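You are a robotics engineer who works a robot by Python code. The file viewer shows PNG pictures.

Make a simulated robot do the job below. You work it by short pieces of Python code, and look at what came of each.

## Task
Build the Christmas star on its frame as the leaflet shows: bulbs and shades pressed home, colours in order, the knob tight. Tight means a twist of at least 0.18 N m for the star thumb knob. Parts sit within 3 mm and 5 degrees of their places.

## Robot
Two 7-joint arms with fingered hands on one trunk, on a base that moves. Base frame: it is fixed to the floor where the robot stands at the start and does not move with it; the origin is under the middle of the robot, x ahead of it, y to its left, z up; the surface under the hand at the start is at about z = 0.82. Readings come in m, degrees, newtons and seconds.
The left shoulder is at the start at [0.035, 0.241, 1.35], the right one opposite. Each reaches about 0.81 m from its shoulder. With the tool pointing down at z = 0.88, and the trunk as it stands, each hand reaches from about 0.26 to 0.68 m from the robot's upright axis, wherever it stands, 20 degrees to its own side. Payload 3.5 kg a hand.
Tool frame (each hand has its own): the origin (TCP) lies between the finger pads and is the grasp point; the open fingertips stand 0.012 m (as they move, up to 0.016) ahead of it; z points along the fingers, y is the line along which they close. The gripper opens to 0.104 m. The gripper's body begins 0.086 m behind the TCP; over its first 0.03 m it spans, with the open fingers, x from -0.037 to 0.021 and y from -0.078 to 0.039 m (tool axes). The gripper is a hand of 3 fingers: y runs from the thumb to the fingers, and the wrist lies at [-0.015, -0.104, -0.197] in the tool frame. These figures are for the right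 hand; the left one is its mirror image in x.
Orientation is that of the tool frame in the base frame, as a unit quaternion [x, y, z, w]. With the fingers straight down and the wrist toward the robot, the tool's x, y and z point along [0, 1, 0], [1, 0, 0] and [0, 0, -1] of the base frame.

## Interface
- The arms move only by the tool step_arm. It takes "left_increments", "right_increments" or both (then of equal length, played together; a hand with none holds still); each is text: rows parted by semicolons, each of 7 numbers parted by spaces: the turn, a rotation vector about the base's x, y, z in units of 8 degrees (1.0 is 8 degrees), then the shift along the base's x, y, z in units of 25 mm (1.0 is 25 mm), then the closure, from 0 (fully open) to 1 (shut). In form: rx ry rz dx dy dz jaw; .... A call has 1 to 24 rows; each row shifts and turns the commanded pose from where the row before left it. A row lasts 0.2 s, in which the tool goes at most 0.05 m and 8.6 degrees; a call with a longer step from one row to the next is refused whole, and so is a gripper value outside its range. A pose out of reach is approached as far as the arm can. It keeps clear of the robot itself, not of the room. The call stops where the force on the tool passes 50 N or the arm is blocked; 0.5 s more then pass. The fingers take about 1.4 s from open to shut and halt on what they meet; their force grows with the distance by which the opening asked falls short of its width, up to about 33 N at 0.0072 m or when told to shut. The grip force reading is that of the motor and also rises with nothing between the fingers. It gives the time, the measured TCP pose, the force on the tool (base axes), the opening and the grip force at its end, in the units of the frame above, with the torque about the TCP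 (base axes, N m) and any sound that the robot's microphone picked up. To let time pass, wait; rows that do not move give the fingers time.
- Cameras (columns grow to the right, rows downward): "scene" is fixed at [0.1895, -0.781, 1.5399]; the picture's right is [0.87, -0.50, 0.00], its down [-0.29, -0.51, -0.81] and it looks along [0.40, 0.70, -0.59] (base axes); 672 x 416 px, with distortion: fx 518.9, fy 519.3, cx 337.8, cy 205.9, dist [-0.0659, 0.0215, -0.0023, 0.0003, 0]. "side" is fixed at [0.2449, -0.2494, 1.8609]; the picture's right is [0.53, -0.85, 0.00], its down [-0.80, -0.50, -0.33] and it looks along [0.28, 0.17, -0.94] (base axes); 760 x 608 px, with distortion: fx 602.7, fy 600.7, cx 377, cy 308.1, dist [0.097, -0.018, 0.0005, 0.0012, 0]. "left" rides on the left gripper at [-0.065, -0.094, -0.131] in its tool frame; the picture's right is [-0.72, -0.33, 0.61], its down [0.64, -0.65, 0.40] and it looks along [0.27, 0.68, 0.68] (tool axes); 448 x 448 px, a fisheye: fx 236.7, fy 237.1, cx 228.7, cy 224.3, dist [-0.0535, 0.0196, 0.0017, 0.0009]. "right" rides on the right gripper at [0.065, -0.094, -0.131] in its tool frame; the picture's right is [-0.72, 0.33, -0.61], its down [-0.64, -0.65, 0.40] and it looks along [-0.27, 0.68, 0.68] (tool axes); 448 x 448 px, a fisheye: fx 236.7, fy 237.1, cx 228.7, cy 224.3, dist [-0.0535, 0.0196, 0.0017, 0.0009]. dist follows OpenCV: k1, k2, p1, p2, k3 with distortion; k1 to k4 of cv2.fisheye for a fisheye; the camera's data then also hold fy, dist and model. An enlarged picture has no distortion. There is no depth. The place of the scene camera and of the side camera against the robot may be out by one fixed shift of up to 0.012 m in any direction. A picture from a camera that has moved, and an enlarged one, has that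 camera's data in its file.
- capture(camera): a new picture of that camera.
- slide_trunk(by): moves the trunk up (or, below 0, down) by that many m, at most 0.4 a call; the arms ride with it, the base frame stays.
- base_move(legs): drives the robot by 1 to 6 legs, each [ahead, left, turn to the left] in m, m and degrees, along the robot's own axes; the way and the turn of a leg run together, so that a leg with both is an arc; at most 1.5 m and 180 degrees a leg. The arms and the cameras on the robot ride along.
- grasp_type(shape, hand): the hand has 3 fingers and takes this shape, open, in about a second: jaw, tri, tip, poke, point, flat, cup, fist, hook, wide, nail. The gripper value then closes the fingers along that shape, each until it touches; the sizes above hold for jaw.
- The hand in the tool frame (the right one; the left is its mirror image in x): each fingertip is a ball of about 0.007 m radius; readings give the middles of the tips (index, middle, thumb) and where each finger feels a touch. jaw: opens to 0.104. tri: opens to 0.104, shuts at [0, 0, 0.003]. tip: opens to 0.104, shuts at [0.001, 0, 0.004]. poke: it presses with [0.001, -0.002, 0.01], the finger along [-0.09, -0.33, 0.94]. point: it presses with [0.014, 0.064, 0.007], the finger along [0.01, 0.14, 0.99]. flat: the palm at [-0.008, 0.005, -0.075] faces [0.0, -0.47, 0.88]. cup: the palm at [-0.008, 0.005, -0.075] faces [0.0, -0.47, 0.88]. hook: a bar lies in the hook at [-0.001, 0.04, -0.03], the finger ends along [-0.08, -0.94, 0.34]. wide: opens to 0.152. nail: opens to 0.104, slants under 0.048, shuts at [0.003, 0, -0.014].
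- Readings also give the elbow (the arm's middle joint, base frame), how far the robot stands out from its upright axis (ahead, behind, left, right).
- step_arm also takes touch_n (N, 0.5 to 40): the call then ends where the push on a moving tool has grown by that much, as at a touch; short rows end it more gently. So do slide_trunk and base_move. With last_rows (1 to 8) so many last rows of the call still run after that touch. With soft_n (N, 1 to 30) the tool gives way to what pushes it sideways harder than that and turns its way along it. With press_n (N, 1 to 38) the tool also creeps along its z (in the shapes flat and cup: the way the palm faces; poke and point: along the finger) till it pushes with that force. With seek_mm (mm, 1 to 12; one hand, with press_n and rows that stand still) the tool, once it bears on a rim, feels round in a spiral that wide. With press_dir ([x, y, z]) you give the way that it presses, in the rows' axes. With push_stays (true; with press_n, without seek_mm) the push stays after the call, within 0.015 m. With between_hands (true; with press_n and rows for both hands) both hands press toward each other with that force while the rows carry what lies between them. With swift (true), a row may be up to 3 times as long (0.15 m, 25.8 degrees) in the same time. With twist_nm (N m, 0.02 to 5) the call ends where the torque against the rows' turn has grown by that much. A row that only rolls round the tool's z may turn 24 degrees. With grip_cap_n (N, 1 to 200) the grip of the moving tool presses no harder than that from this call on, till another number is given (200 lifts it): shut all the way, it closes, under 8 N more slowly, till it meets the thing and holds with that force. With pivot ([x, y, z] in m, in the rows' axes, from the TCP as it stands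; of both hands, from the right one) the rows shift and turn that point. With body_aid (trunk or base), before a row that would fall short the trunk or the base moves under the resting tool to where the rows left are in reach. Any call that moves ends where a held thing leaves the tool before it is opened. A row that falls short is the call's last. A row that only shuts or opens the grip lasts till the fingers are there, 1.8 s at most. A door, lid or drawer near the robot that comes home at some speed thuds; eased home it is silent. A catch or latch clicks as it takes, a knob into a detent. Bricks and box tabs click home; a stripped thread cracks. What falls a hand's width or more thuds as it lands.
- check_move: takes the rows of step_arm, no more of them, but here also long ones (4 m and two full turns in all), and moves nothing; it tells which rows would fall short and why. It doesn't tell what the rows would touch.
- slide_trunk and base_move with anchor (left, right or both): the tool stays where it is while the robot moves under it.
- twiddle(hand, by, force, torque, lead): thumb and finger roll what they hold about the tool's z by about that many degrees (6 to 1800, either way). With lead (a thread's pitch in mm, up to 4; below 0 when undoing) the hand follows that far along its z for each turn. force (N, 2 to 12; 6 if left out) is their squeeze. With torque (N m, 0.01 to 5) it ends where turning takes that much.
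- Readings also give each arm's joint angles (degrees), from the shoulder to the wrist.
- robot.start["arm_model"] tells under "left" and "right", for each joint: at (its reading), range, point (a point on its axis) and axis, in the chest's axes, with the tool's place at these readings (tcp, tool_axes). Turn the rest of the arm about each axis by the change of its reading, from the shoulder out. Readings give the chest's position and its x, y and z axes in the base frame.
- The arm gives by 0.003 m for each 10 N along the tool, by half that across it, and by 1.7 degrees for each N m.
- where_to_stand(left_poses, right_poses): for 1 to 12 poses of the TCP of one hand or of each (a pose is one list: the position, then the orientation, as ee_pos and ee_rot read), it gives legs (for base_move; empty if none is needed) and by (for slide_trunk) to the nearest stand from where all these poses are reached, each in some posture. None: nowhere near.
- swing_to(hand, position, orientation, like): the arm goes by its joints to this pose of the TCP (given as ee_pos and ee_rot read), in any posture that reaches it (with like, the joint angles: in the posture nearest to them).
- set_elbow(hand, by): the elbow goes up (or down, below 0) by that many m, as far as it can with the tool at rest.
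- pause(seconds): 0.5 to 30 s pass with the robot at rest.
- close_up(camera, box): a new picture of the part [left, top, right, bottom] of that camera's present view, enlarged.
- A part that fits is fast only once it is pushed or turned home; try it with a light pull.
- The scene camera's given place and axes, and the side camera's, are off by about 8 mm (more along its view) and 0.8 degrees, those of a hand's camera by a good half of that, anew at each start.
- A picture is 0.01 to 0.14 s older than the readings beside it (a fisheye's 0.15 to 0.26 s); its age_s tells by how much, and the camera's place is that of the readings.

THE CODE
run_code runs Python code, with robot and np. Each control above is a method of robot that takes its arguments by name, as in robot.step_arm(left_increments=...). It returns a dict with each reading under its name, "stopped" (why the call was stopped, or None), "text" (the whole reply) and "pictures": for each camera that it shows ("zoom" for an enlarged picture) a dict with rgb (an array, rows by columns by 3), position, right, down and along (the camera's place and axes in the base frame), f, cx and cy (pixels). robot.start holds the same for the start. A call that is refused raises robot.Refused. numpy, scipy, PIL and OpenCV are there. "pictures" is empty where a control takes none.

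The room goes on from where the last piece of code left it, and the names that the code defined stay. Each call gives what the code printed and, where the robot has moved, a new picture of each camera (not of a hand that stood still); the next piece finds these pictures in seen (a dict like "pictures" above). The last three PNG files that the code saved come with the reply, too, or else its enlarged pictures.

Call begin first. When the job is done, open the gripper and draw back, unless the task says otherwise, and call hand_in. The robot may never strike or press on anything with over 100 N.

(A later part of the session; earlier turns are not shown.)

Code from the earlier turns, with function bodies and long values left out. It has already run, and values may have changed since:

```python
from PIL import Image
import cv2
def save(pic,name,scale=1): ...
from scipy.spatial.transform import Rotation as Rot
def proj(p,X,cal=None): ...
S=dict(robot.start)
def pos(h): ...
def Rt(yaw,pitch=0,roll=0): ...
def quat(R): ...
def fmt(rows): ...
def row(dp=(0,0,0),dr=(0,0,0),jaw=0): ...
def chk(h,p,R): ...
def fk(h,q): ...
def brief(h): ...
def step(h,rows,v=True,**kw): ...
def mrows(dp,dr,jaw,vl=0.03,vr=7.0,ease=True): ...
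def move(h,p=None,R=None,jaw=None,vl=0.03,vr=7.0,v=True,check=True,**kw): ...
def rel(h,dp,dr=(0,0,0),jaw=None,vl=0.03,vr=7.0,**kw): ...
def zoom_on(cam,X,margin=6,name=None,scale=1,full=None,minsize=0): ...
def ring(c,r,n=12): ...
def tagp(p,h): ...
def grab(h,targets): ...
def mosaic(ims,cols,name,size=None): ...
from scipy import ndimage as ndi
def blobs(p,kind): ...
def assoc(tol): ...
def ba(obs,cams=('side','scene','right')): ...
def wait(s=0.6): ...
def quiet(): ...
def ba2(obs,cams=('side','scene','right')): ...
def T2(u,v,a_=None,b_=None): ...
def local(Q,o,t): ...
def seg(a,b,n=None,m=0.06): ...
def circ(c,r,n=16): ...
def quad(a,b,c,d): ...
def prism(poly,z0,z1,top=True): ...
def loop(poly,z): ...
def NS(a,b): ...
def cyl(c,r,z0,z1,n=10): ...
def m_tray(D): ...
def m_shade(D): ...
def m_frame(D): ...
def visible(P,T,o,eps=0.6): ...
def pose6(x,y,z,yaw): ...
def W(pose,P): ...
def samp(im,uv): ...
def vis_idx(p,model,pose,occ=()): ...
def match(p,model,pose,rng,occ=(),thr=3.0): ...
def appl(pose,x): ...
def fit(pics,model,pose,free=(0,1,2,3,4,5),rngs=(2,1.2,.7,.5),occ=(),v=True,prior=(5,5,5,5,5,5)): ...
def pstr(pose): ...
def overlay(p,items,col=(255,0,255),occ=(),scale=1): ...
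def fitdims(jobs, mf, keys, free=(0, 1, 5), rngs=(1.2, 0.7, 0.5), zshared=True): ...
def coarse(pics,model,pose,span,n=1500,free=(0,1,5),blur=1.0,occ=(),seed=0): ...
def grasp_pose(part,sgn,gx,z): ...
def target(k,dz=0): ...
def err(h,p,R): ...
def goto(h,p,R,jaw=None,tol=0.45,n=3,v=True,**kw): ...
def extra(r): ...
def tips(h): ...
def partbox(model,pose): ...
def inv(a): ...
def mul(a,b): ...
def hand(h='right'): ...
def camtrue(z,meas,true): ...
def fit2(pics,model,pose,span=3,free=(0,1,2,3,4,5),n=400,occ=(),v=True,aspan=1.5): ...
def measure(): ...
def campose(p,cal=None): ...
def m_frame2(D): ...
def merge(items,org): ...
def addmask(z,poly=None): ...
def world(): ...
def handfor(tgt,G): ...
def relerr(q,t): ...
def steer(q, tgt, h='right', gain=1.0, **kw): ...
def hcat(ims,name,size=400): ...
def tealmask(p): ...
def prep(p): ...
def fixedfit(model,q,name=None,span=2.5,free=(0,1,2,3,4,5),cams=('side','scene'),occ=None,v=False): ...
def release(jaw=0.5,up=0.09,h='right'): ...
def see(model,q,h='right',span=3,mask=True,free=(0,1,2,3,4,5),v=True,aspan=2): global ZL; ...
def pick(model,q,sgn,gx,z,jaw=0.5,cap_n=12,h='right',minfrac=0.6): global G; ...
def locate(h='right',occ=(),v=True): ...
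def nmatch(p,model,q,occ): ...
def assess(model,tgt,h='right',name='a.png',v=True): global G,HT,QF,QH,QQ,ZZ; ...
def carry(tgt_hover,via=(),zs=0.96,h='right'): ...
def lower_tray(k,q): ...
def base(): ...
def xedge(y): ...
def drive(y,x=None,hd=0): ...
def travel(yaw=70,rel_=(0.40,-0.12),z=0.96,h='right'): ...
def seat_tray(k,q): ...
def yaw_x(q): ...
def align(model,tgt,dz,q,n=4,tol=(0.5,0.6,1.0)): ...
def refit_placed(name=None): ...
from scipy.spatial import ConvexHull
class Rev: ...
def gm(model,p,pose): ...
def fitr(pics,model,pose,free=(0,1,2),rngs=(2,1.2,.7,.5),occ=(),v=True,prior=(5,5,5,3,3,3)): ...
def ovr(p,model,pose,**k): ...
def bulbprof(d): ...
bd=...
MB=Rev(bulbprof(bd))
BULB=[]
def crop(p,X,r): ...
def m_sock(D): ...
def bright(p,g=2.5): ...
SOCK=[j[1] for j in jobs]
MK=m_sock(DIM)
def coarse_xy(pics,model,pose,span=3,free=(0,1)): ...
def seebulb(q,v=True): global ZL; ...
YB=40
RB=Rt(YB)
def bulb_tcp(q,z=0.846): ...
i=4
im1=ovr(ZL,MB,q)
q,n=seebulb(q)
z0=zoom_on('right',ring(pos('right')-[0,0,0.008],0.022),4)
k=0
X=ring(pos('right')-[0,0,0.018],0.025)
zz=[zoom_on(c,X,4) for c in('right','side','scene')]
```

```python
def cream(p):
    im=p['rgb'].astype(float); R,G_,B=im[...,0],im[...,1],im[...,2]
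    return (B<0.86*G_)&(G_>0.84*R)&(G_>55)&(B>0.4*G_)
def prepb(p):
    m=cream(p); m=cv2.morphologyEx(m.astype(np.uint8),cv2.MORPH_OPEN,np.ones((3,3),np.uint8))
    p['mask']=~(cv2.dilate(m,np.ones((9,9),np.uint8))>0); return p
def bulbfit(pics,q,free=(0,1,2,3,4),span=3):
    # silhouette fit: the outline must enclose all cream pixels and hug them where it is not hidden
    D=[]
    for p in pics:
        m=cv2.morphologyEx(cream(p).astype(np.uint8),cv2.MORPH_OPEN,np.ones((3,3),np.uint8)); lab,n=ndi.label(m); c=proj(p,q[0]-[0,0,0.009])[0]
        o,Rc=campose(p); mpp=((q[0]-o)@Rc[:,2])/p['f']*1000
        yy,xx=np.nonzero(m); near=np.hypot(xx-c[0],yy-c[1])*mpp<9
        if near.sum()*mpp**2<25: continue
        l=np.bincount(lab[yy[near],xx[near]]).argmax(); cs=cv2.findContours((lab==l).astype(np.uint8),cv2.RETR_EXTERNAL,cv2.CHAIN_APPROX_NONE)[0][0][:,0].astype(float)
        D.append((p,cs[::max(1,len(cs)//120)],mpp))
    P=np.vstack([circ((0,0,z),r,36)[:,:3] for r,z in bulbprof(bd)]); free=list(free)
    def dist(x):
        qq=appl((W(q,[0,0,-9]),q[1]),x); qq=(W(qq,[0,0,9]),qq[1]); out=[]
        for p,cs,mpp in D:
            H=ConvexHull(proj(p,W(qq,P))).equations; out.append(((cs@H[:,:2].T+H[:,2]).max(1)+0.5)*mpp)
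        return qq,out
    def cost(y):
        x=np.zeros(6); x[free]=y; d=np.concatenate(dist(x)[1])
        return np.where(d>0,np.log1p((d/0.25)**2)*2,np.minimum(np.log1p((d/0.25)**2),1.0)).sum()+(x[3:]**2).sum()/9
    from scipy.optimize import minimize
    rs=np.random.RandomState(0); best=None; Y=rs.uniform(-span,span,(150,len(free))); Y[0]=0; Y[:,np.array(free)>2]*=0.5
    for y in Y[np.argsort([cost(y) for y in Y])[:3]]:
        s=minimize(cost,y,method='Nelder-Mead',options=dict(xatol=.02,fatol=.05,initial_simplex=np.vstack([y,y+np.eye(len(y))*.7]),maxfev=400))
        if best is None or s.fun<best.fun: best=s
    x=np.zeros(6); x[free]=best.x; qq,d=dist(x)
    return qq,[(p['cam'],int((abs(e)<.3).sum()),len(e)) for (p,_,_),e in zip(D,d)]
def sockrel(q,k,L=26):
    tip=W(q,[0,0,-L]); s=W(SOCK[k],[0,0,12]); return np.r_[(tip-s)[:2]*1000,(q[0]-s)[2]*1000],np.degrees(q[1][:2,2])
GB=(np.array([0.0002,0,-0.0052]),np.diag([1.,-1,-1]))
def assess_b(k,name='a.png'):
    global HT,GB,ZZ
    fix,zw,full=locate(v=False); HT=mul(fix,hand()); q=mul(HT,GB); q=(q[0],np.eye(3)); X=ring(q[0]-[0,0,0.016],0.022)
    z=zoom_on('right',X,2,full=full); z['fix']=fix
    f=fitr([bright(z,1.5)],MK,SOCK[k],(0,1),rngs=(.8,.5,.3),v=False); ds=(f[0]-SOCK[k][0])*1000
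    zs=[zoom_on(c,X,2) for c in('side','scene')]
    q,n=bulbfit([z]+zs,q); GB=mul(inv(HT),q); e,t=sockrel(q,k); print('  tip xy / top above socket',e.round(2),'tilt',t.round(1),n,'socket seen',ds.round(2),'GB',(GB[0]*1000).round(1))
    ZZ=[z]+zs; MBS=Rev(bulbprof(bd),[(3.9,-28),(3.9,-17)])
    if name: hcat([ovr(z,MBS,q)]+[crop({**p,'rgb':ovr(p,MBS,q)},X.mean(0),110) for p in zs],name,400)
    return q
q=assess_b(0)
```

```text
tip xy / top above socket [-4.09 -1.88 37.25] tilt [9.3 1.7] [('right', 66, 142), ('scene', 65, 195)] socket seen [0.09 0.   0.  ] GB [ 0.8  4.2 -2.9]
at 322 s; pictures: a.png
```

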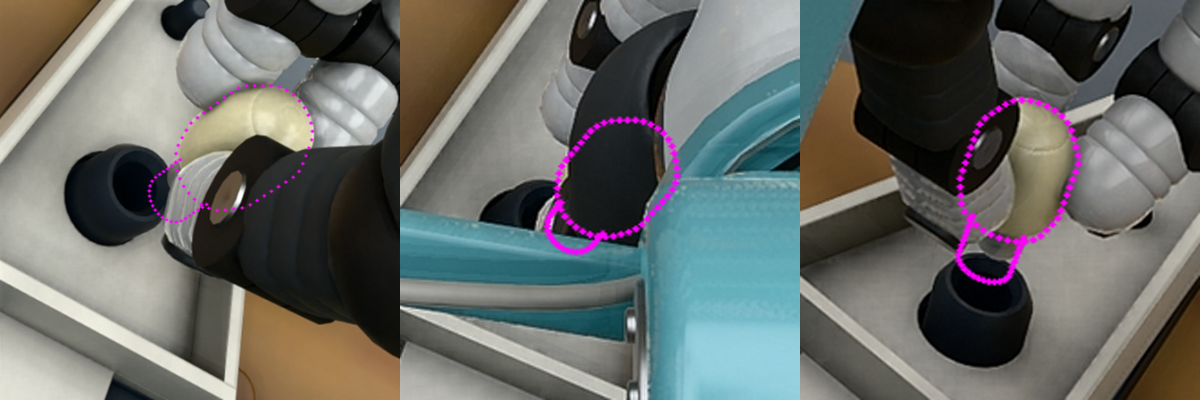

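```python
move('right',pos('right')+[0,0,0.04],v=False); move('right',[0.68,-0.45,0.93],Rt(-50,0,0)); wait(.6)
X=ring(pos('right')-[0,0,0.008],0.022); zz=[zoom_on(c,X,4) for c in('right','side','scene')]
hcat([zz[0],crop(zz[1],X.mean(0),100),crop(zz[2],X.mean(0),100)],'a.png',500); print(S['right_fingertips'])
```

```text
R t=325.4 p=[ 0.6787 -0.451   0.929 ] yaw=-50.12 tilt=0.23 F=[-0.2, 0.3, -0.1] M=[0.0, 0.04, -0.02] gap=0.0033 gf=11.8 q=[48, 42, -35, 100, 19, -103, 73]
    None ['right_touch: [[0.0065, 0.0053, 0.0041], [-0.0058, 0.0052, 0.0041], [-0.0002, -0.0081, 0.003]]']
[[0.0097, 0.0073, 0.0052], [-0.0092, 0.0072, 0.0043], [-0.0001, -0.0121, 0.0024]]
at 326 s; pictures: scene, right, side, a.png
```

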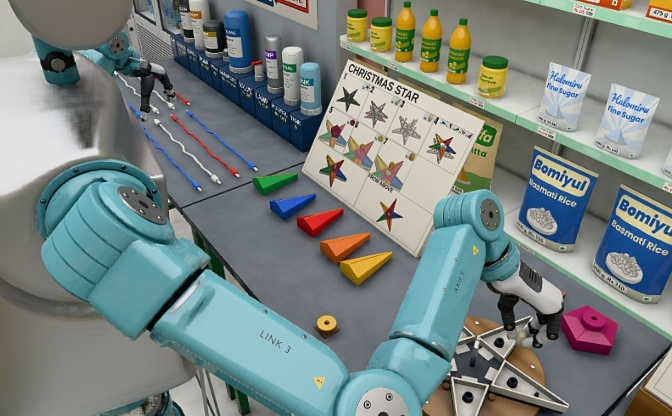

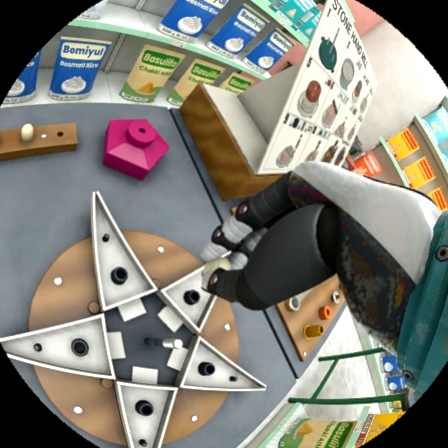

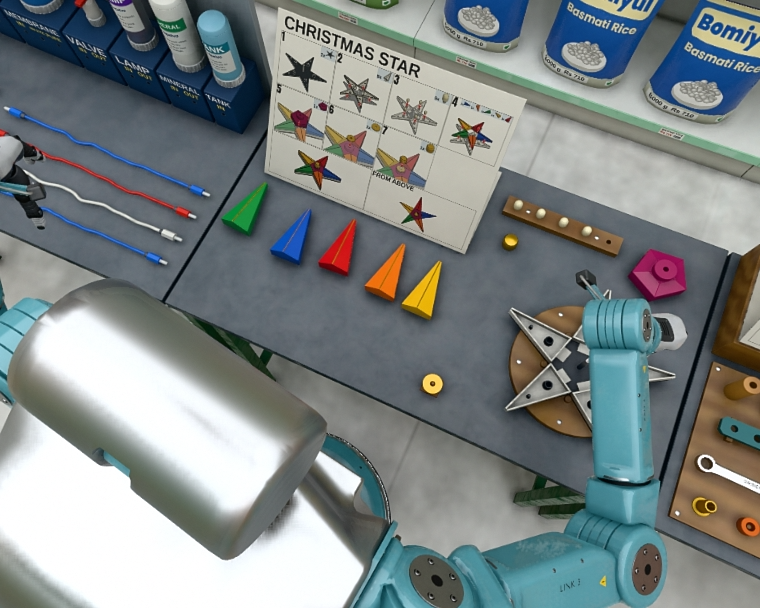

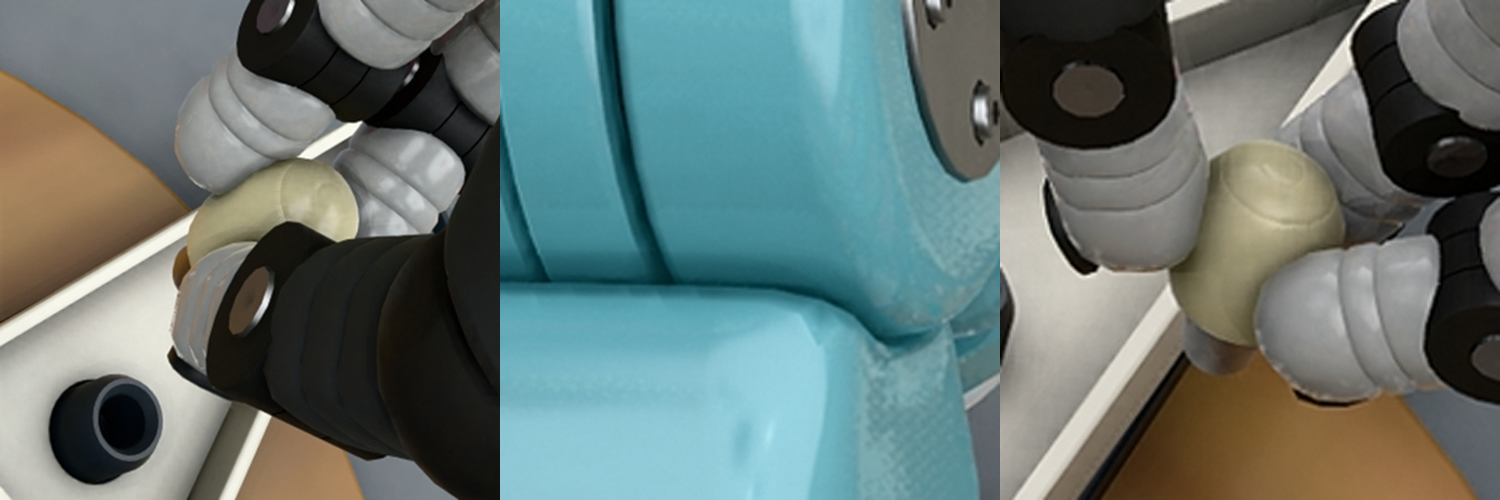

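```python
def stemmodel(L=26): return Rev(bulbprof(bd),[(3.0,-L),(3.8,-L+1.5),(3.8,-17)],extra=circ((0,0,0),5.3,16))
def assess_b(k,name='a.png',L=26):
    global HT,GB,ZZ
    fix,zw,full=locate(v=False); HT=mul(fix,hand()); q=mul(HT,GB); X=ring(q[0]-[0,0,0.016],0.022)
    z=zoom_on('right',X,2,full=full); z['fix']=fix
    zs=[zoom_on(c,X,2) for c in('side','scene')]
    ax=q[1][:,2]; q=(q[0],Rot.align_vectors([ax],[[0,0,1]])[0].as_matrix())
    q,n=bulbfit([z]+zs,q); GB=mul(inv(HT),q); e,t=sockrel(q,k,L); print('  tip xy / top above socket',e.round(2),'tilt',t.round(1),n,'GB',(GB[0]*1000).round(1),np.degrees(GB[1][:2,2]).round(1))
    ZZ=[z]+zs; MBS=stemmodel(L)
    if name: hcat([ovr(z,MBS,q)]+[crop({**p,'rgb':ovr(p,MBS,q,scale=1)},X.mean(0),100) for p in zs],name,400)
    return q
q=assess_b(0,None)
p=ZZ[2]; u=proj(p,W(q,[0,0,-13]))[0].round().astype(int)
ims=[ovr(p,stemmodel(L),q,scale=4)[(u[1]-60)*4:(u[1]+60)*4,(u[0]-50)*4:(u[0]+50)*4] for L in(24,26)]
hcat([ovr(ZZ[0],stemmodel(26),q)]+ims,'a.png',480)
```

```text
tip xy / top above socket [-23.6  -48.94  79.44] tilt [ 2.  -0.9] [('right', 56, 140), ('scene', 117, 219)] GB [ 0.3  0.5 -2.1] [1.  1.9]
at 326 s; pictures: a.png
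```

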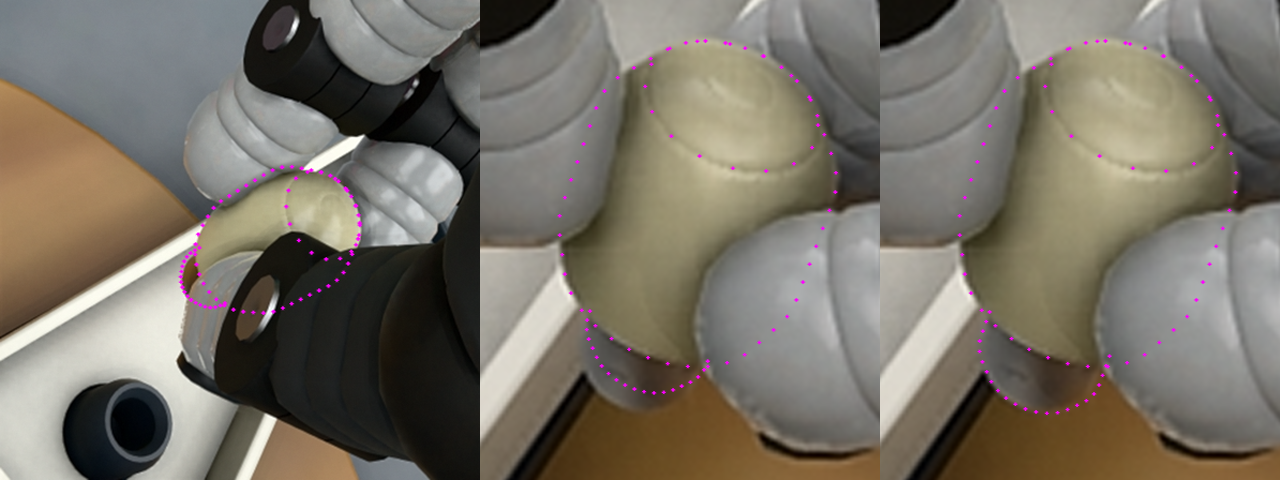

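```python
def btarget(k,gap): return (W(SOCK[k],[0,0,12+26+gap]),np.eye(3))
def steer_b(q,k,gap,tiltgain=0.7,gain=0.9,**kw):
    ax=q[1][:,2]; rv=np.cross(ax,[0,0,1])*tiltgain; dR=Rot.from_rotvec(rv).as_matrix()
    tip=W(q,[0,0,-26]); tt=W(SOCK[k],[0,0,12+gap]); newp=tt+dR@(HT[0]-tip); dp=newp-HT[0]
    dp[:2]*=gain if np.linalg.norm(dp[:2])<0.004 else 1
    r=rel('right',dp,np.degrees(rv),vl=0.015,vr=3,v=False,**kw); wait(.6)
steer_b(q,0,25); q=assess_b(0,None); steer_b(q,0,4); q=assess_b(0)
```

```text
tip xy / top above socket [-0.3  -0.34 51.05] tilt [1.6 1. ] [('right', 63, 152), ('scene', 93, 215)] GB [ 0.8  2.2 -2.6] [2.2 1.8]
  tip xy / top above socket [-0.33  1.93 31.5 ] tilt [-0.8 -4.2] [('right', 43, 152), ('scene', 106, 202)] GB [-0.8  0.7 -4.9] [-1.2  4. ]
at 329 s; pictures: scene, right, side, a.png
```

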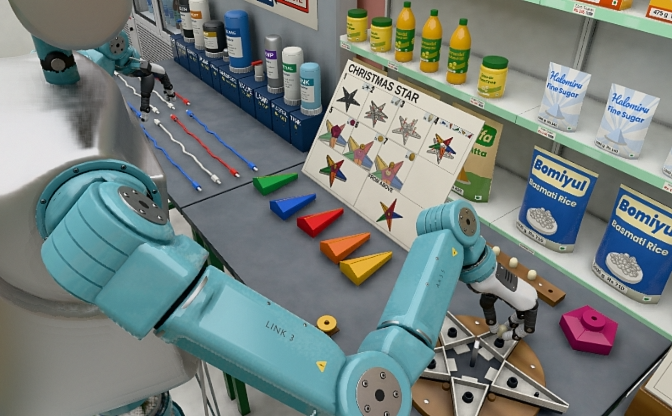

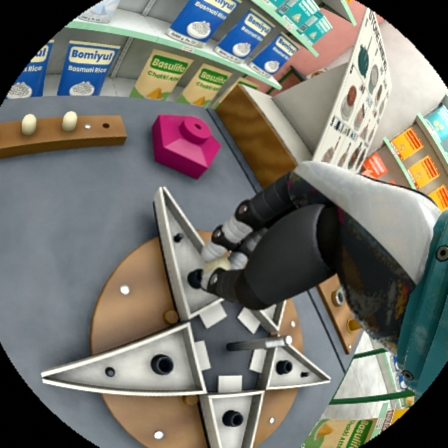

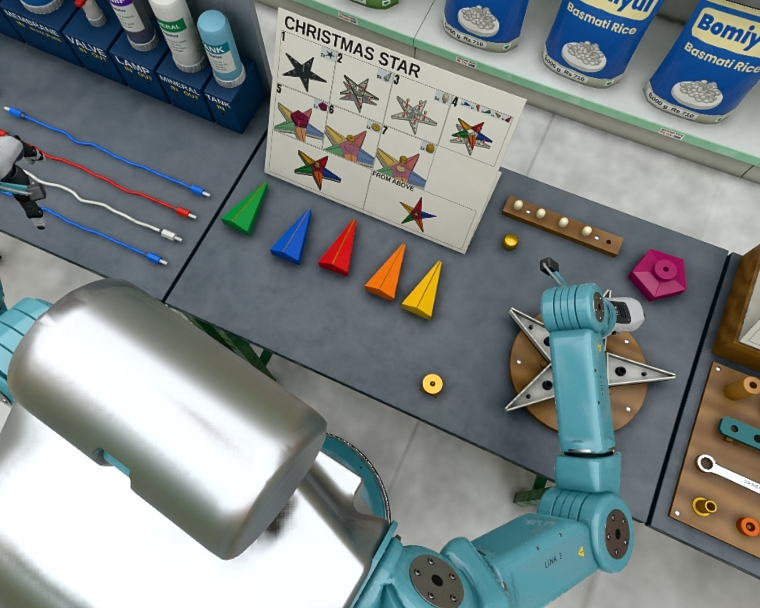

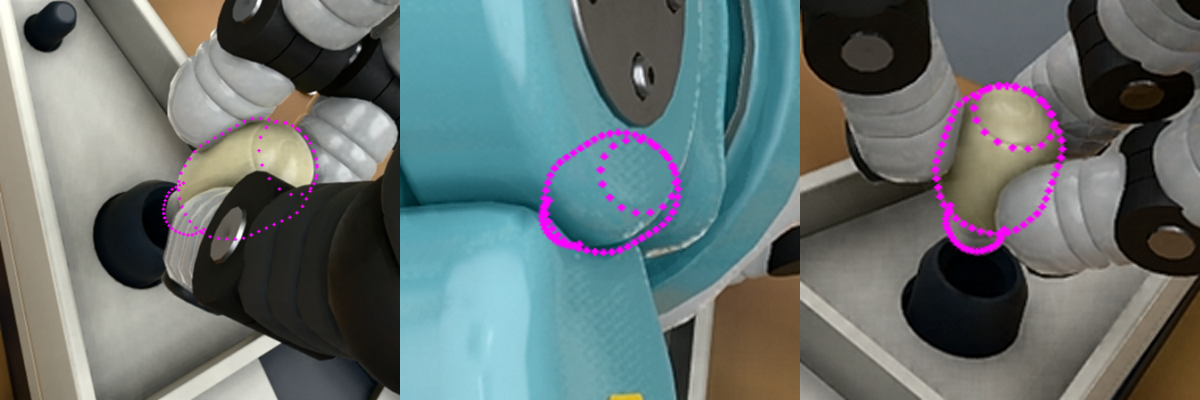

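```python
z,s1,s2=ZZ
for fr in [(0,1,2),(0,1,2,3,4)]:
    q1,n=bulbfit([z,s2],(q[0],np.eye(3)),free=fr); print(sockrel(q1,0),n)
    q2=fitr([z,s2],stemmodel(),q1,fr,rngs=(.6,.4,.3),prior=(5,5,5,.5,.5,.5)); print(sockrel(q2,0), mul(inv(HT),q2)[0]*1000)
f=fitr([bright(z,1.5)],MK,SOCK[0],(0,1),rngs=(.8,.5,.3)); print((f[0]-SOCK[0][0])*1000, (HT[0]-pos('right'))*1000)
p=s2; u=proj(p,W(q2,[0,0,-16]))[0].round().astype(int)
hcat([ovr(z,stemmodel(),q2),ovr(p,stemmodel(),q2,scale=4)[(u[1]-70)*4:(u[1]+70)*4,(u[0]-55)*4:(u[0]+55)*4]],'a.png',480)
```

```text
(array([-0.2947,  0.7157, 31.1753]), array([0., 0.])) [('right', 55, 152), ('scene', 94, 202)]
  fit p=[ 701.6 -400.8  883.3] yaw=0.00 pitch=0.00 roll=0.00 n [(58, 84), (67, 87)] med 0.11
(array([-0.4079,  0.854 , 31.2906]), array([0., 0.])) [-0.0883  0.2503 -4.7146]
(array([-0.3238,  1.9302, 31.4995]), array([-0.7833, -4.2277])) [('right', 43, 152), ('scene', 106, 202)]
  fit p=[ 701.6 -401.1  883.3] yaw=-0.01 pitch=-0.07 roll=1.63 n [(61, 85), (67, 87)] med 0.09
(array([-0.3194,  1.3131, 31.2463]), array([-0.0715, -1.6296])) [-0.228   0.4998 -4.67  ]
  fit p=[ 701.9 -401.9  840. ] yaw=7.27 pitch=0.00 roll=0.00 n [(46, 59)] med 0.06
[-0.069  -0.1568  0.    ] [-0.4073 -0.566  -0.1767]
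at 329 s; pictures: a.png
```

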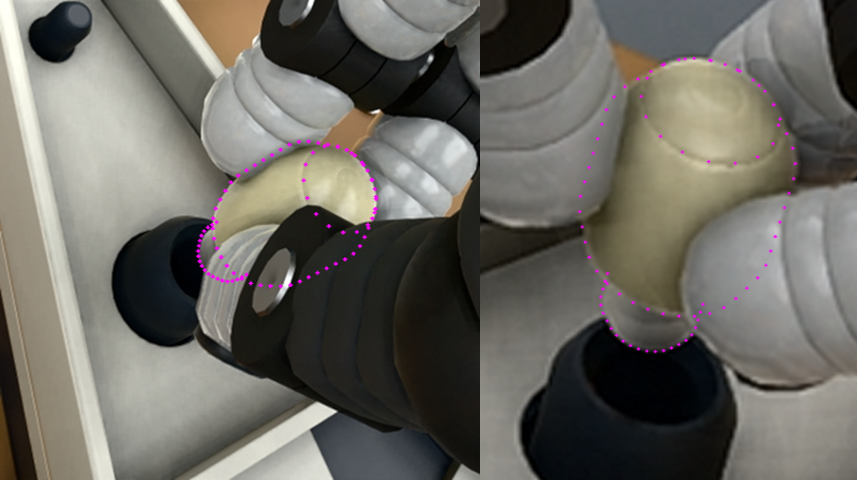

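```python
def assess_b(k,name='a.png',L=26):
    global HT,GB,ZZ
    fix,zw,full=locate(v=False); HT=mul(fix,hand()); q=mul(HT,GB); X=ring(q[0]-[0,0,0.016],0.022)
    z=zoom_on('right',X,2,full=full); z['fix']=fix; s2=zoom_on('scene',X,2); s1=tealmask(zoom_on('side',X,2))
    q1,n=bulbfit([z,s1,s2],(q[0],np.eye(3)),free=(0,1,2)); use=[p for p in(z,s1,s2) if p['cam'] in[x[0] for x in n]]
    q=fitr(use,stemmodel(),q1,(0,1,2,3,4),rngs=(.6,.4,.3),prior=(5,5,5,.5,.5,.5),v=False)
    GB=mul(inv(HT),q); e,t=sockrel(q,k,L); print('  tip xy / top above socket',e.round(2),'tilt',t.round(1),n,'GB',(GB[0]*1000).round(1))
    ZZ=[z,s1,s2]; u=proj(s2,W(q,[0,0,-16]))[0].round().astype(int)
    if name: hcat([ovr(z,stemmodel(),q),ovr(s2,stemmodel(),q,scale=3)[max(0,u[1]-70)*3:(u[1]+70)*3,(u[0]-55)*3:(u[0]+55)*3]],name,360)
    return q
rel('right',[0.0003,-0.0011,-0.002],v=False); wait(.6); q=assess_b(0)
r=rel('right',[0,0,-0.012],vl=0.0015,touch_n=3); wait(.6); print(S['right_mean force']); q=assess_b(0)
```

```text
tip xy / top above socket [ 0.66  0.71 28.66] tilt [-0.1 -0.9] [('right', 52, 147), ('scene', 84, 195)] GB [ 2.7  0.9 -3.5]
R t=332.6 p=[ 0.7022 -0.4021  0.8655] yaw=-50.00 tilt=2.18 F=[-1.3, 0.8, 2.1] M=[-0.01, -0.02, 0.01] gap=0.0034 gf=12.2 q=[46, 33, -41, 91, 11, -95, 80]
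    None ['right_touch: [[0.0066, 0.0041, 0.0039], [-0.0041, 0.0053, 0.0057], [0.0008, -0.0072, 0.0028]]', 'heard: snap']
[-1.18, 0.76, 2.37]
  tip xy / top above socket [ 0.23 -0.4  17.42] tilt [-0.3  0.7] [('right', 38, 160), ('scene', 86, 191)] GB [ 0.5  0.7 -4.8]
at 333 s; pictures: scene, right, side, a.png
```

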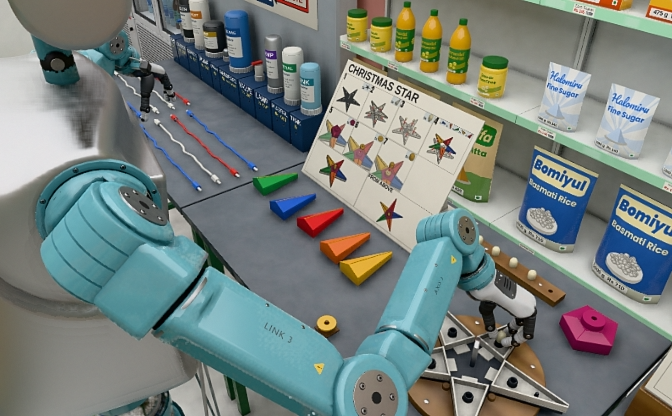

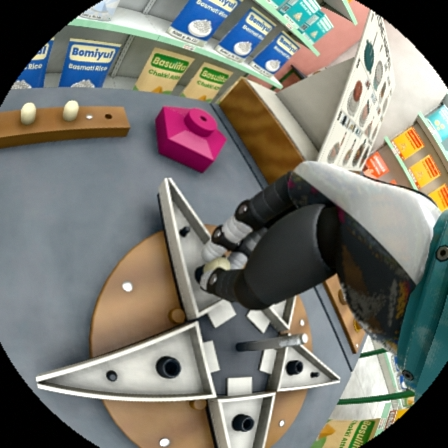

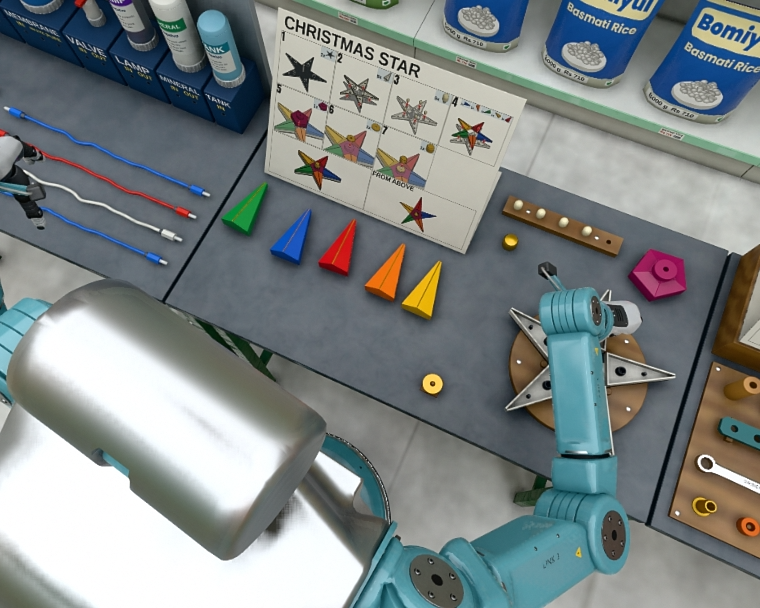

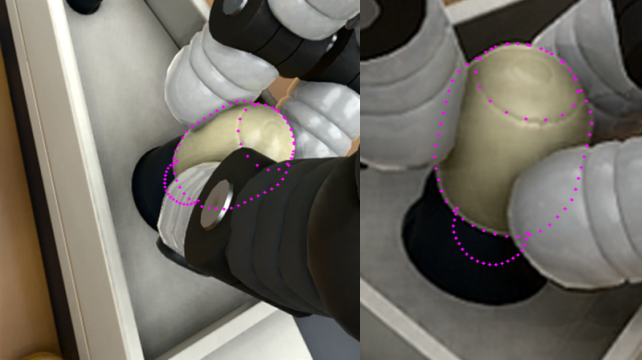

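```python
z0=pos('right')[2]
r=step('right',[row(jaw=1.0)]*5,press_n=8); print((pos('right')[2]-z0)*1000)
wait(.6); print(S['right_mean force'],pos('right')); q=assess_b(0,None)
for i in range(3):
    r=step('right',[row([0,0,0.001],jaw=1.0)],v=False); wait(.6); print(S['right_mean force'],pos('right'),extra(r)[-1:])
    if S['right_mean force'][2]<-0.9: break
q=assess_b(0)
```

```text
R t=334.4 p=[ 0.7019 -0.4016  0.865 ] yaw=-49.89 tilt=2.32 F=[-2.1, -0.5, 7.5] M=[0.0, 0.04, 0.03] gap=0.0039 gf=12.1 q=[46, 33, -41, 91, 11, -95, 80]
    None ['left_mean force: [0.11, 0.09, 0.13]', 'right_mean force: [-1.38, -0.02, 6.06]', 'right_touch: [[0.0068, 0.0042, 0.0035], [-0.0055, 0.0046, 0.0062], [0.0005, -0.0068, 0.0028]]']
-0.39999999999995595
[-1.85, -0.51, 7.11] [ 0.7019 -0.4016  0.865 ]
  tip xy / top above socket [ 0.08 -0.28 17.43] tilt [0.2 0.6] [('right', 50, 156), ('scene', 80, 192)] GB [ 0.6  0.2 -4.1]
[-1.86, -0.23, 7.21] [ 0.7014 -0.4017  0.8667] ['right_touch: [[0.0078, 0.0036, 0.0037], [-0.0048, 0.0052, 0.0071], [0.001, -0.0058, 0.0024]]']
[-0.21, 1.02, 5.43] [ 0.7013 -0.4018  0.8668] ['right_touch: [[0.0063, 0.0044, 0.0042], [-0.0054, 0.0044, 0.006], [0.0008, -0.0068, 0.003]]']
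[-2.25, 0.58, 4.64] [ 0.7016 -0.4019  0.8669] ['right_touch: [[0.0071, 0.0036, 0.0042], [-0.0045, 0.0048, 0.007], [0.0013, -0.0061, 0.0031]]']
  tip xy / top above socket [ 0.08 -0.16 17.34] tilt [ 1.3 -0. ] [('right', 24, 153), ('scene', 78, 191)] GB [ 1.4  0.7 -2.4]
at 338 s; pictures: scene, side, a.png
```

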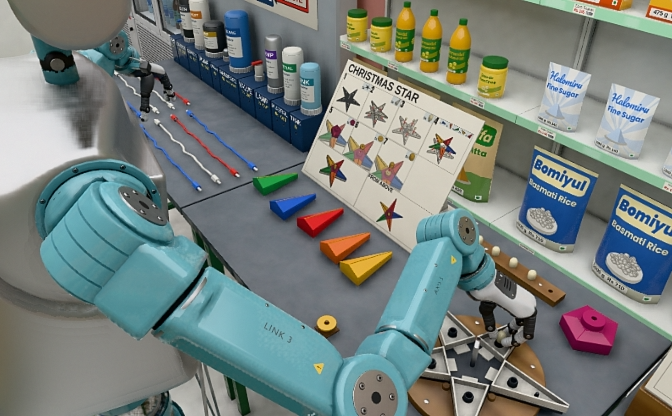

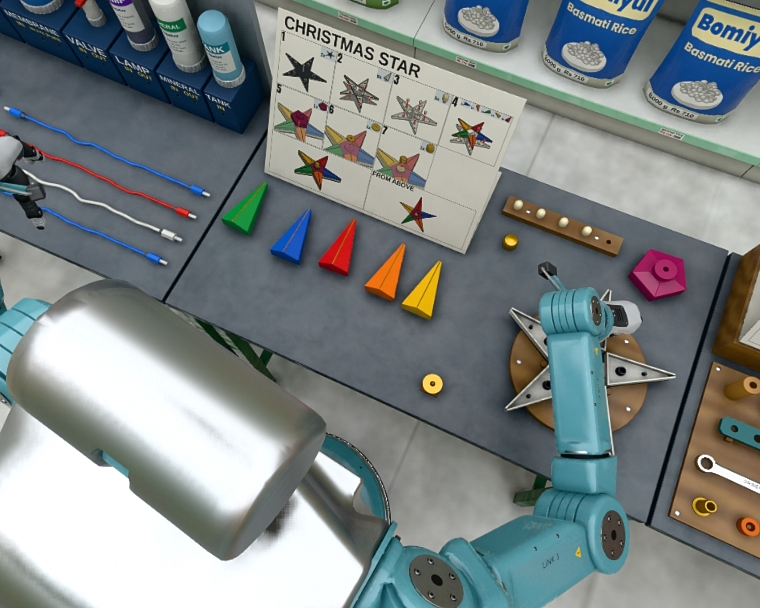

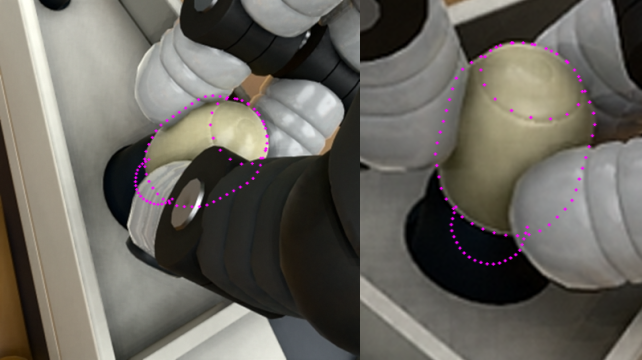

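```python
for i in range(6):
    r=step('right',[row([0,0,0.001],jaw=1.0)],v=False); wait(.6); print(S['right_mean force'],pos('right'),[e for e in extra(r) if 'touch' not in e])
    if S['right_mean force'][2]<-0.7: break
q=assess_b(0,None)
release(0.76); wait(.5)
def checkbulb(k):
    q0=(W(SOCK[k],[0,0,12+17.4]),np.eye(3)); zz=[tealmask(zoom_on(c,ring(q0[0],0.02),0)) for c in('side','scene')]
    zz=[p for p in zz if len(vis_idx(p,MB.at(p,q0),q0))>20]
    q=fitr(zz,MB,q0,(0,1,2) if len(zz)==2 else (0,2),v=False); print(k,sockrel(q,k)[0].round(2),len(zz)); return zz,q
zz,q=checkbulb(0); hcat([crop({**p,'rgb':ovr(p,MB,q)},q[0]-[0,0,0.01],80) for p in zz],'a.png',300)
```

```text
[-0.48, -0.21, 2.67] [ 0.7015 -0.4018  0.867 ] []
[0.21, -0.07, 1.24] [ 0.7025 -0.4015  0.8668] []
[-0.03, 0.22, -1.55] [ 0.7024 -0.4016  0.8673] []
  tip xy / top above socket [ 0.34 -0.32 17.55] tilt [0.5 0.4] [('right', 25, 144), ('scene', 78, 190)] GB [ 1.3  1.1 -2. ]
0 [ 1.03  0.   16.86] 1
at 346 s; pictures: scene, right, side, a.png
```

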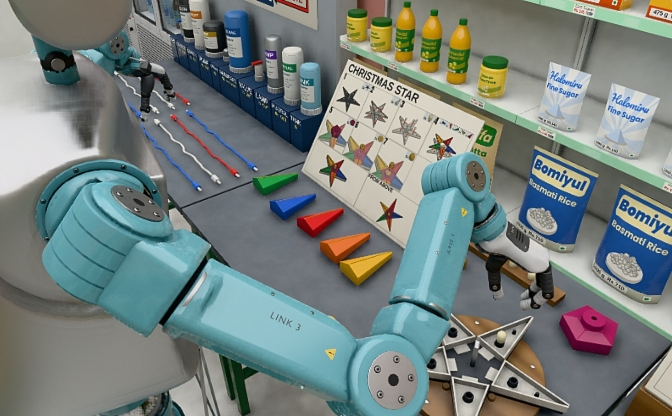

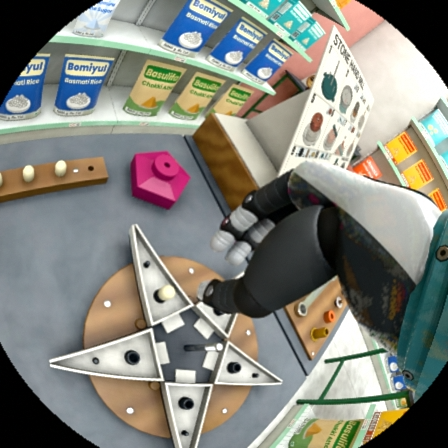

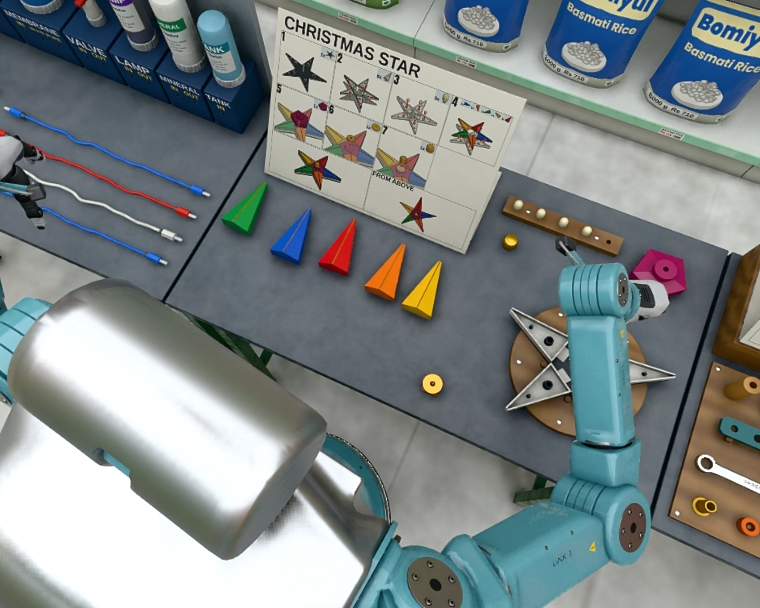

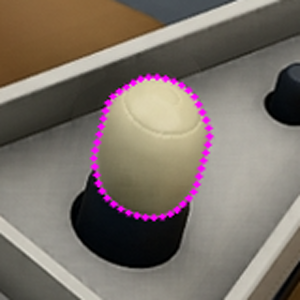

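```python
def bulb_pick(i,yaw=40):
    global GB,RB
    RB=Rt(yaw); step('right',[row(jaw=0.72)],v=False)
    travel(10,(0.44,-0.27),z=0.955); drive(-0.16,x=0.15,hd=20)
    move('right',[0.78,min(BULB[i][0][1]-0.06,-0.27),0.95],RB,v=False); move('right',bulb_tcp(BULB[i],0.91),RB,v=False)
    move('right',bulb_tcp(BULB[i],0.862),RB,vl=0.015,v=False,touch_n=3); wait(.6)
    q,n=seebulb((BULB[i][0]+[0,0,0.001],np.eye(3)))
    if n<32 or np.linalg.norm((q[0]-BULB[i][0])[:2])>0.0035: save(ovr(ZL,MB,q),'a.png'); raise RuntimeError('bulb not where expected')
    p=bulb_tcp(q,0.8462); r=move('right',p,vl=0.004,touch_n=2.5,v=False); wait(.5)
    if r['stopped']:
        if pos('right')[2]>0.849: raise RuntimeError('touch high')
        step('right',[row([0,0,0.001],jaw=0.72)],v=False)
    q,n=seebulb(q)
    if n<28: save(ovr(ZL,MB,q),'a.png'); raise RuntimeError('bulb not seen')
    step('right',[row(jaw=1.0)],grip_cap_n=10,v=False); wait(.5)
    r=rel('right',[0,0,0.02],vl=0.004,touch_n=10); wait(.5)
    if r['stopped'] or S['right_grasp_force']<4: raise RuntimeError('no bulb')
    GB=(np.array([0.0005,0.0008,-0.004]),np.diag([1.,-1,-1]))
    move('right',pos('right')+[0,0,0.05],v=False); move('right',[0.78,min(BULB[i][0][1]-0.06,-0.27),0.955],v=False)
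def bulb_hover(k,yaw=-50):
    travel(0,(0.44,-0.27),z=0.955); drive(-0.06,x=0.12,hd=0)
    s=SOCK[k][0]; move('right',[s[0],s[1],0.955],Rt(yaw),v=False); move('right',[s[0],s[1],0.889],Rt(yaw),vl=0.02,v=False); wait(.6); print(brief('right'))
    q=assess_b(k)
    for it in range(4):
        e,t=sockrel(q,k)
        if it>0 and np.hypot(*e[:2])<0.9 and e[2]<33: break
        steer_b(q,k,4,tiltgain=0.5 if np.hypot(*t)>2 else 0); q=assess_b(k)
    return q
def bulb_insert(k,q):
    e,t=sockrel(q,k); heard=[]
    r=rel('right',[0,0,-(e[2]-17.4+1)/1000],vl=0.0015,touch_n=4,v=False); heard+=[l for l in extra(r) if 'heard' in l]; wait(.6); print(S['right_mean force'],heard); q=assess_b(k)
    if sockrel(q,k)[0][2]>22: raise RuntimeError('not entered')
    r=step('right',[row(jaw=1.0)]*5,press_n=8,v=False); heard+=[l for l in extra(r) if 'heard' in l]; print(S['right_mean force'],heard); wait(.5)
    q=assess_b(k)
    for i in range(12):
        r=step('right',[row([0,0,0.001],jaw=1.0)],v=False); wait(.5)
        if S['right_mean force'][2]<-0.7: break
    print('pull',S['right_mean force'],i); q=assess_b(k)
    if sockrel(q,k)[0][2]>18.5: raise RuntimeError('not fast')
    release(0.76)
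bulb_pick(3); q=bulb_hover(1)
```

```text
base [ 0.1513 -0.159  20.5   ] None []
  seen [0.75 1.05 0.  ] match 41
  seen [-2.15  0.04  0.  ] match 48
R t=362.8 p=[ 0.8739 -0.3097  0.8662] yaw=39.95 tilt=0.26 F=[-0.1, -0.2, -0.1] M=[0.02, 0.0, -0.02] gap=0.0067 gf=6.9 q=[54, 41, -34, 61, 64, -58, -20]
    None ['right_touch: [[0.005, 0.0057, 0.0042], [-0.0062, 0.0065, 0.003], [-0.0009, -0.0058, 0.0032]]']
base [ 0.1207 -0.0592 -0.6   ] None ['right_touch: [[0.0054, 0.0056, 0.0032], [-0.0055, 0.0068, 0.0037], [-0.0007, -0.0055, 0.0029]]']
R t=373.9 p=[ 0.6658 -0.4688  0.8907] yaw=-50.23 tilt=0.34 F=[0.8, 0.0, -1.0] M=[0.02, 0.0, 0.0] gap=0.0062 gf=7.2 q=[44, 45, -35, 95, 20, -93, 72]
  tip xy / top above socket [ 0.06 -0.23 42.1 ] tilt [ 0.1 -0. ] [('right', 41, 129), ('scene', 138, 230)] GB [-0.8  1.2 -2.8]
  tip xy / top above socket [-1.36  0.08 29.37] tilt [ 0.7 -0.9] [('right', 27, 127), ('scene', 127, 213)] GB [-0.5  3.1 -4.1]
  tip xy / top above socket [ 0.25 -0.32 30.33] tilt [-0.2  1. ] [('right', 25, 135), ('scene', 121, 211)] GB [-1.4  1.3 -3.7]
at 376 s; pictures: scene, right, left, side, a.png
```

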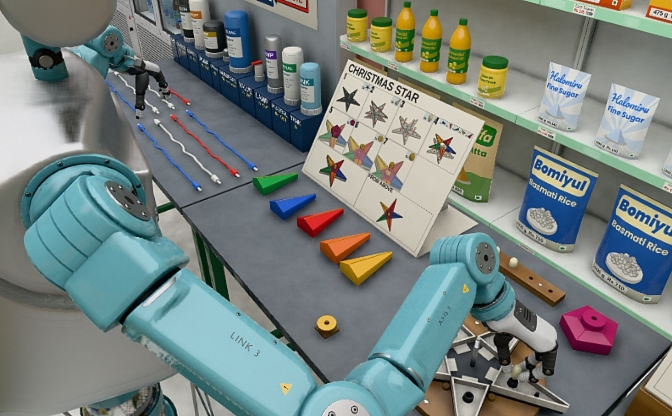

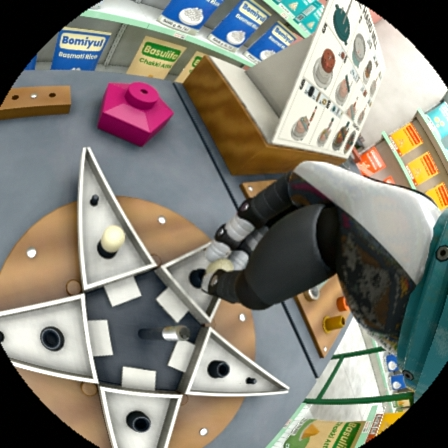

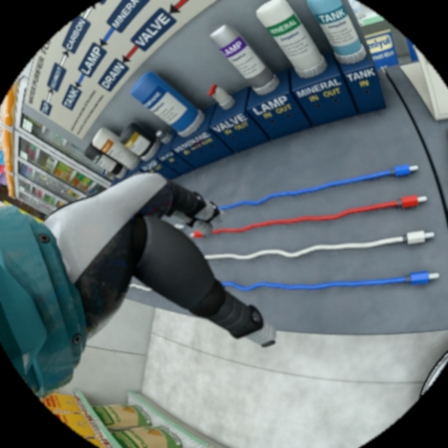

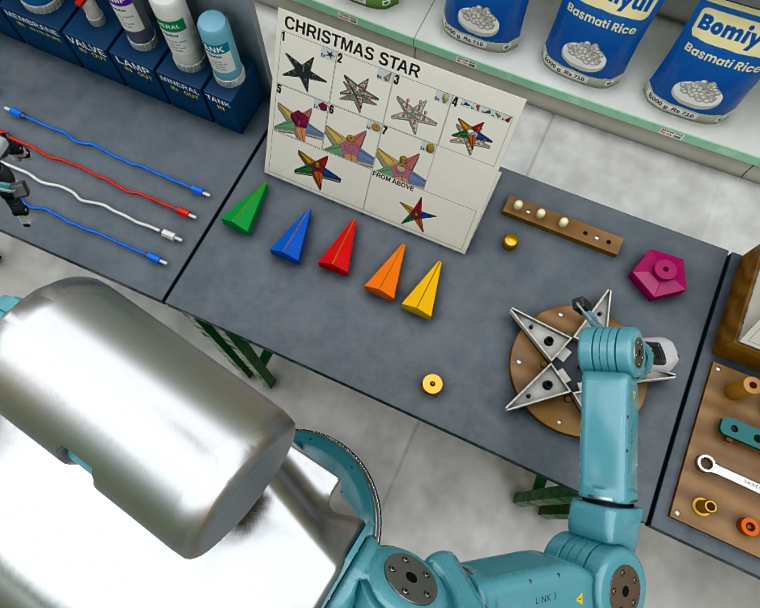

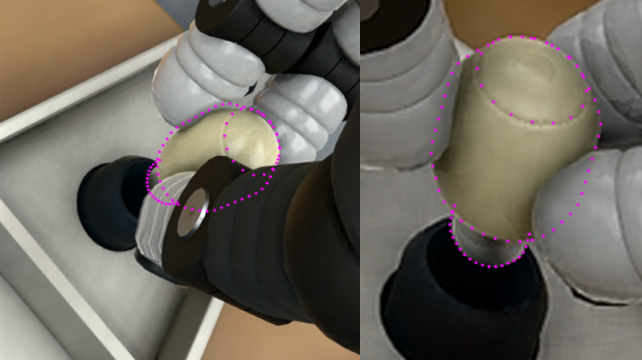

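```python
bulb_insert(1,q); im=Image.open('a.png'); im.save('b.png')
bulb_pick(2); q=bulb_hover(2)
```

```text
[-2.25, -0.33, 3.69] ['heard: snap']
  tip xy / top above socket [ 0.2  -0.19 17.24] tilt [1.1 0. ] [('right', 27, 133), ('scene', 102, 199)] GB [ 0.7  2.3 -4.9]
[-2.1, 0.15, 6.25] ['heard: snap']
  tip xy / top above socket [ 0.38 -0.27 17.17] tilt [0.8 0.3] [('right', 28, 133), ('scene', 107, 202)] GB [ 0.3  2.2 -6.6]
pull [-1.9, -2.15, -1.22] 5
  tip xy / top above socket [ 0.2  -0.14 17.31] tilt [1.2 0.3] [('right', 26, 131), ('scene', 114, 208)] GB [-1.   2.8 -4.6]
base [ 0.149  -0.1634 20.2   ] None []
  seen [-0.31  0.89  0.  ] match 47
  seen [-0.79 -0.46  0.  ] match 46
R t=407.2 p=[ 0.8662 -0.2655  0.8659] yaw=40.10 tilt=0.23 F=[0.1, 0.0, 0.6] M=[0.03, 0.0, 0.02] gap=0.0074 gf=10.0 q=[55, 37, -35, 63, 58, -59, -14]
    None ['right_touch: [[0.0035, 0.0044, 0.0032], [-0.0068, 0.0093, 0.0036], [-0.0008, -0.0051, 0.0017]]']
base [ 0.1185 -0.0601  0.1   ] None ['right_touch: [[0.0029, 0.0041, 0.0037], [-0.0072, 0.0089, 0.004], [-0.0009, -0.0045, 0.0031]]']
R t=418.6 p=[ 0.5877 -0.4539  0.8883] yaw=-49.65 tilt=0.11 F=[-1.0, 0.7, -0.1] M=[-0.02, 0.0, -0.02] gap=0.0061 gf=9.7 q=[29, 54, -29, 115, 22, -98, 81]
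  tip xy / top above socket [-2.07 -1.79 40.38] tilt [ 0.3 -0.7] [('right', 21, 129), ('side', 3, 132), ('scene', 140, 216)] GB [-2.3  2.7 -4.9]
  tip xy / top above socket [-0.17 -0.33 30.6 ] tilt [-0.  -1.3] [('right', 14, 132), ('side', 3, 129), ('scene', 142, 218)] GB [-4.5  2.9 -3.5]
at 420 s; pictures: scene, right, left, side, b.png, a.png
```

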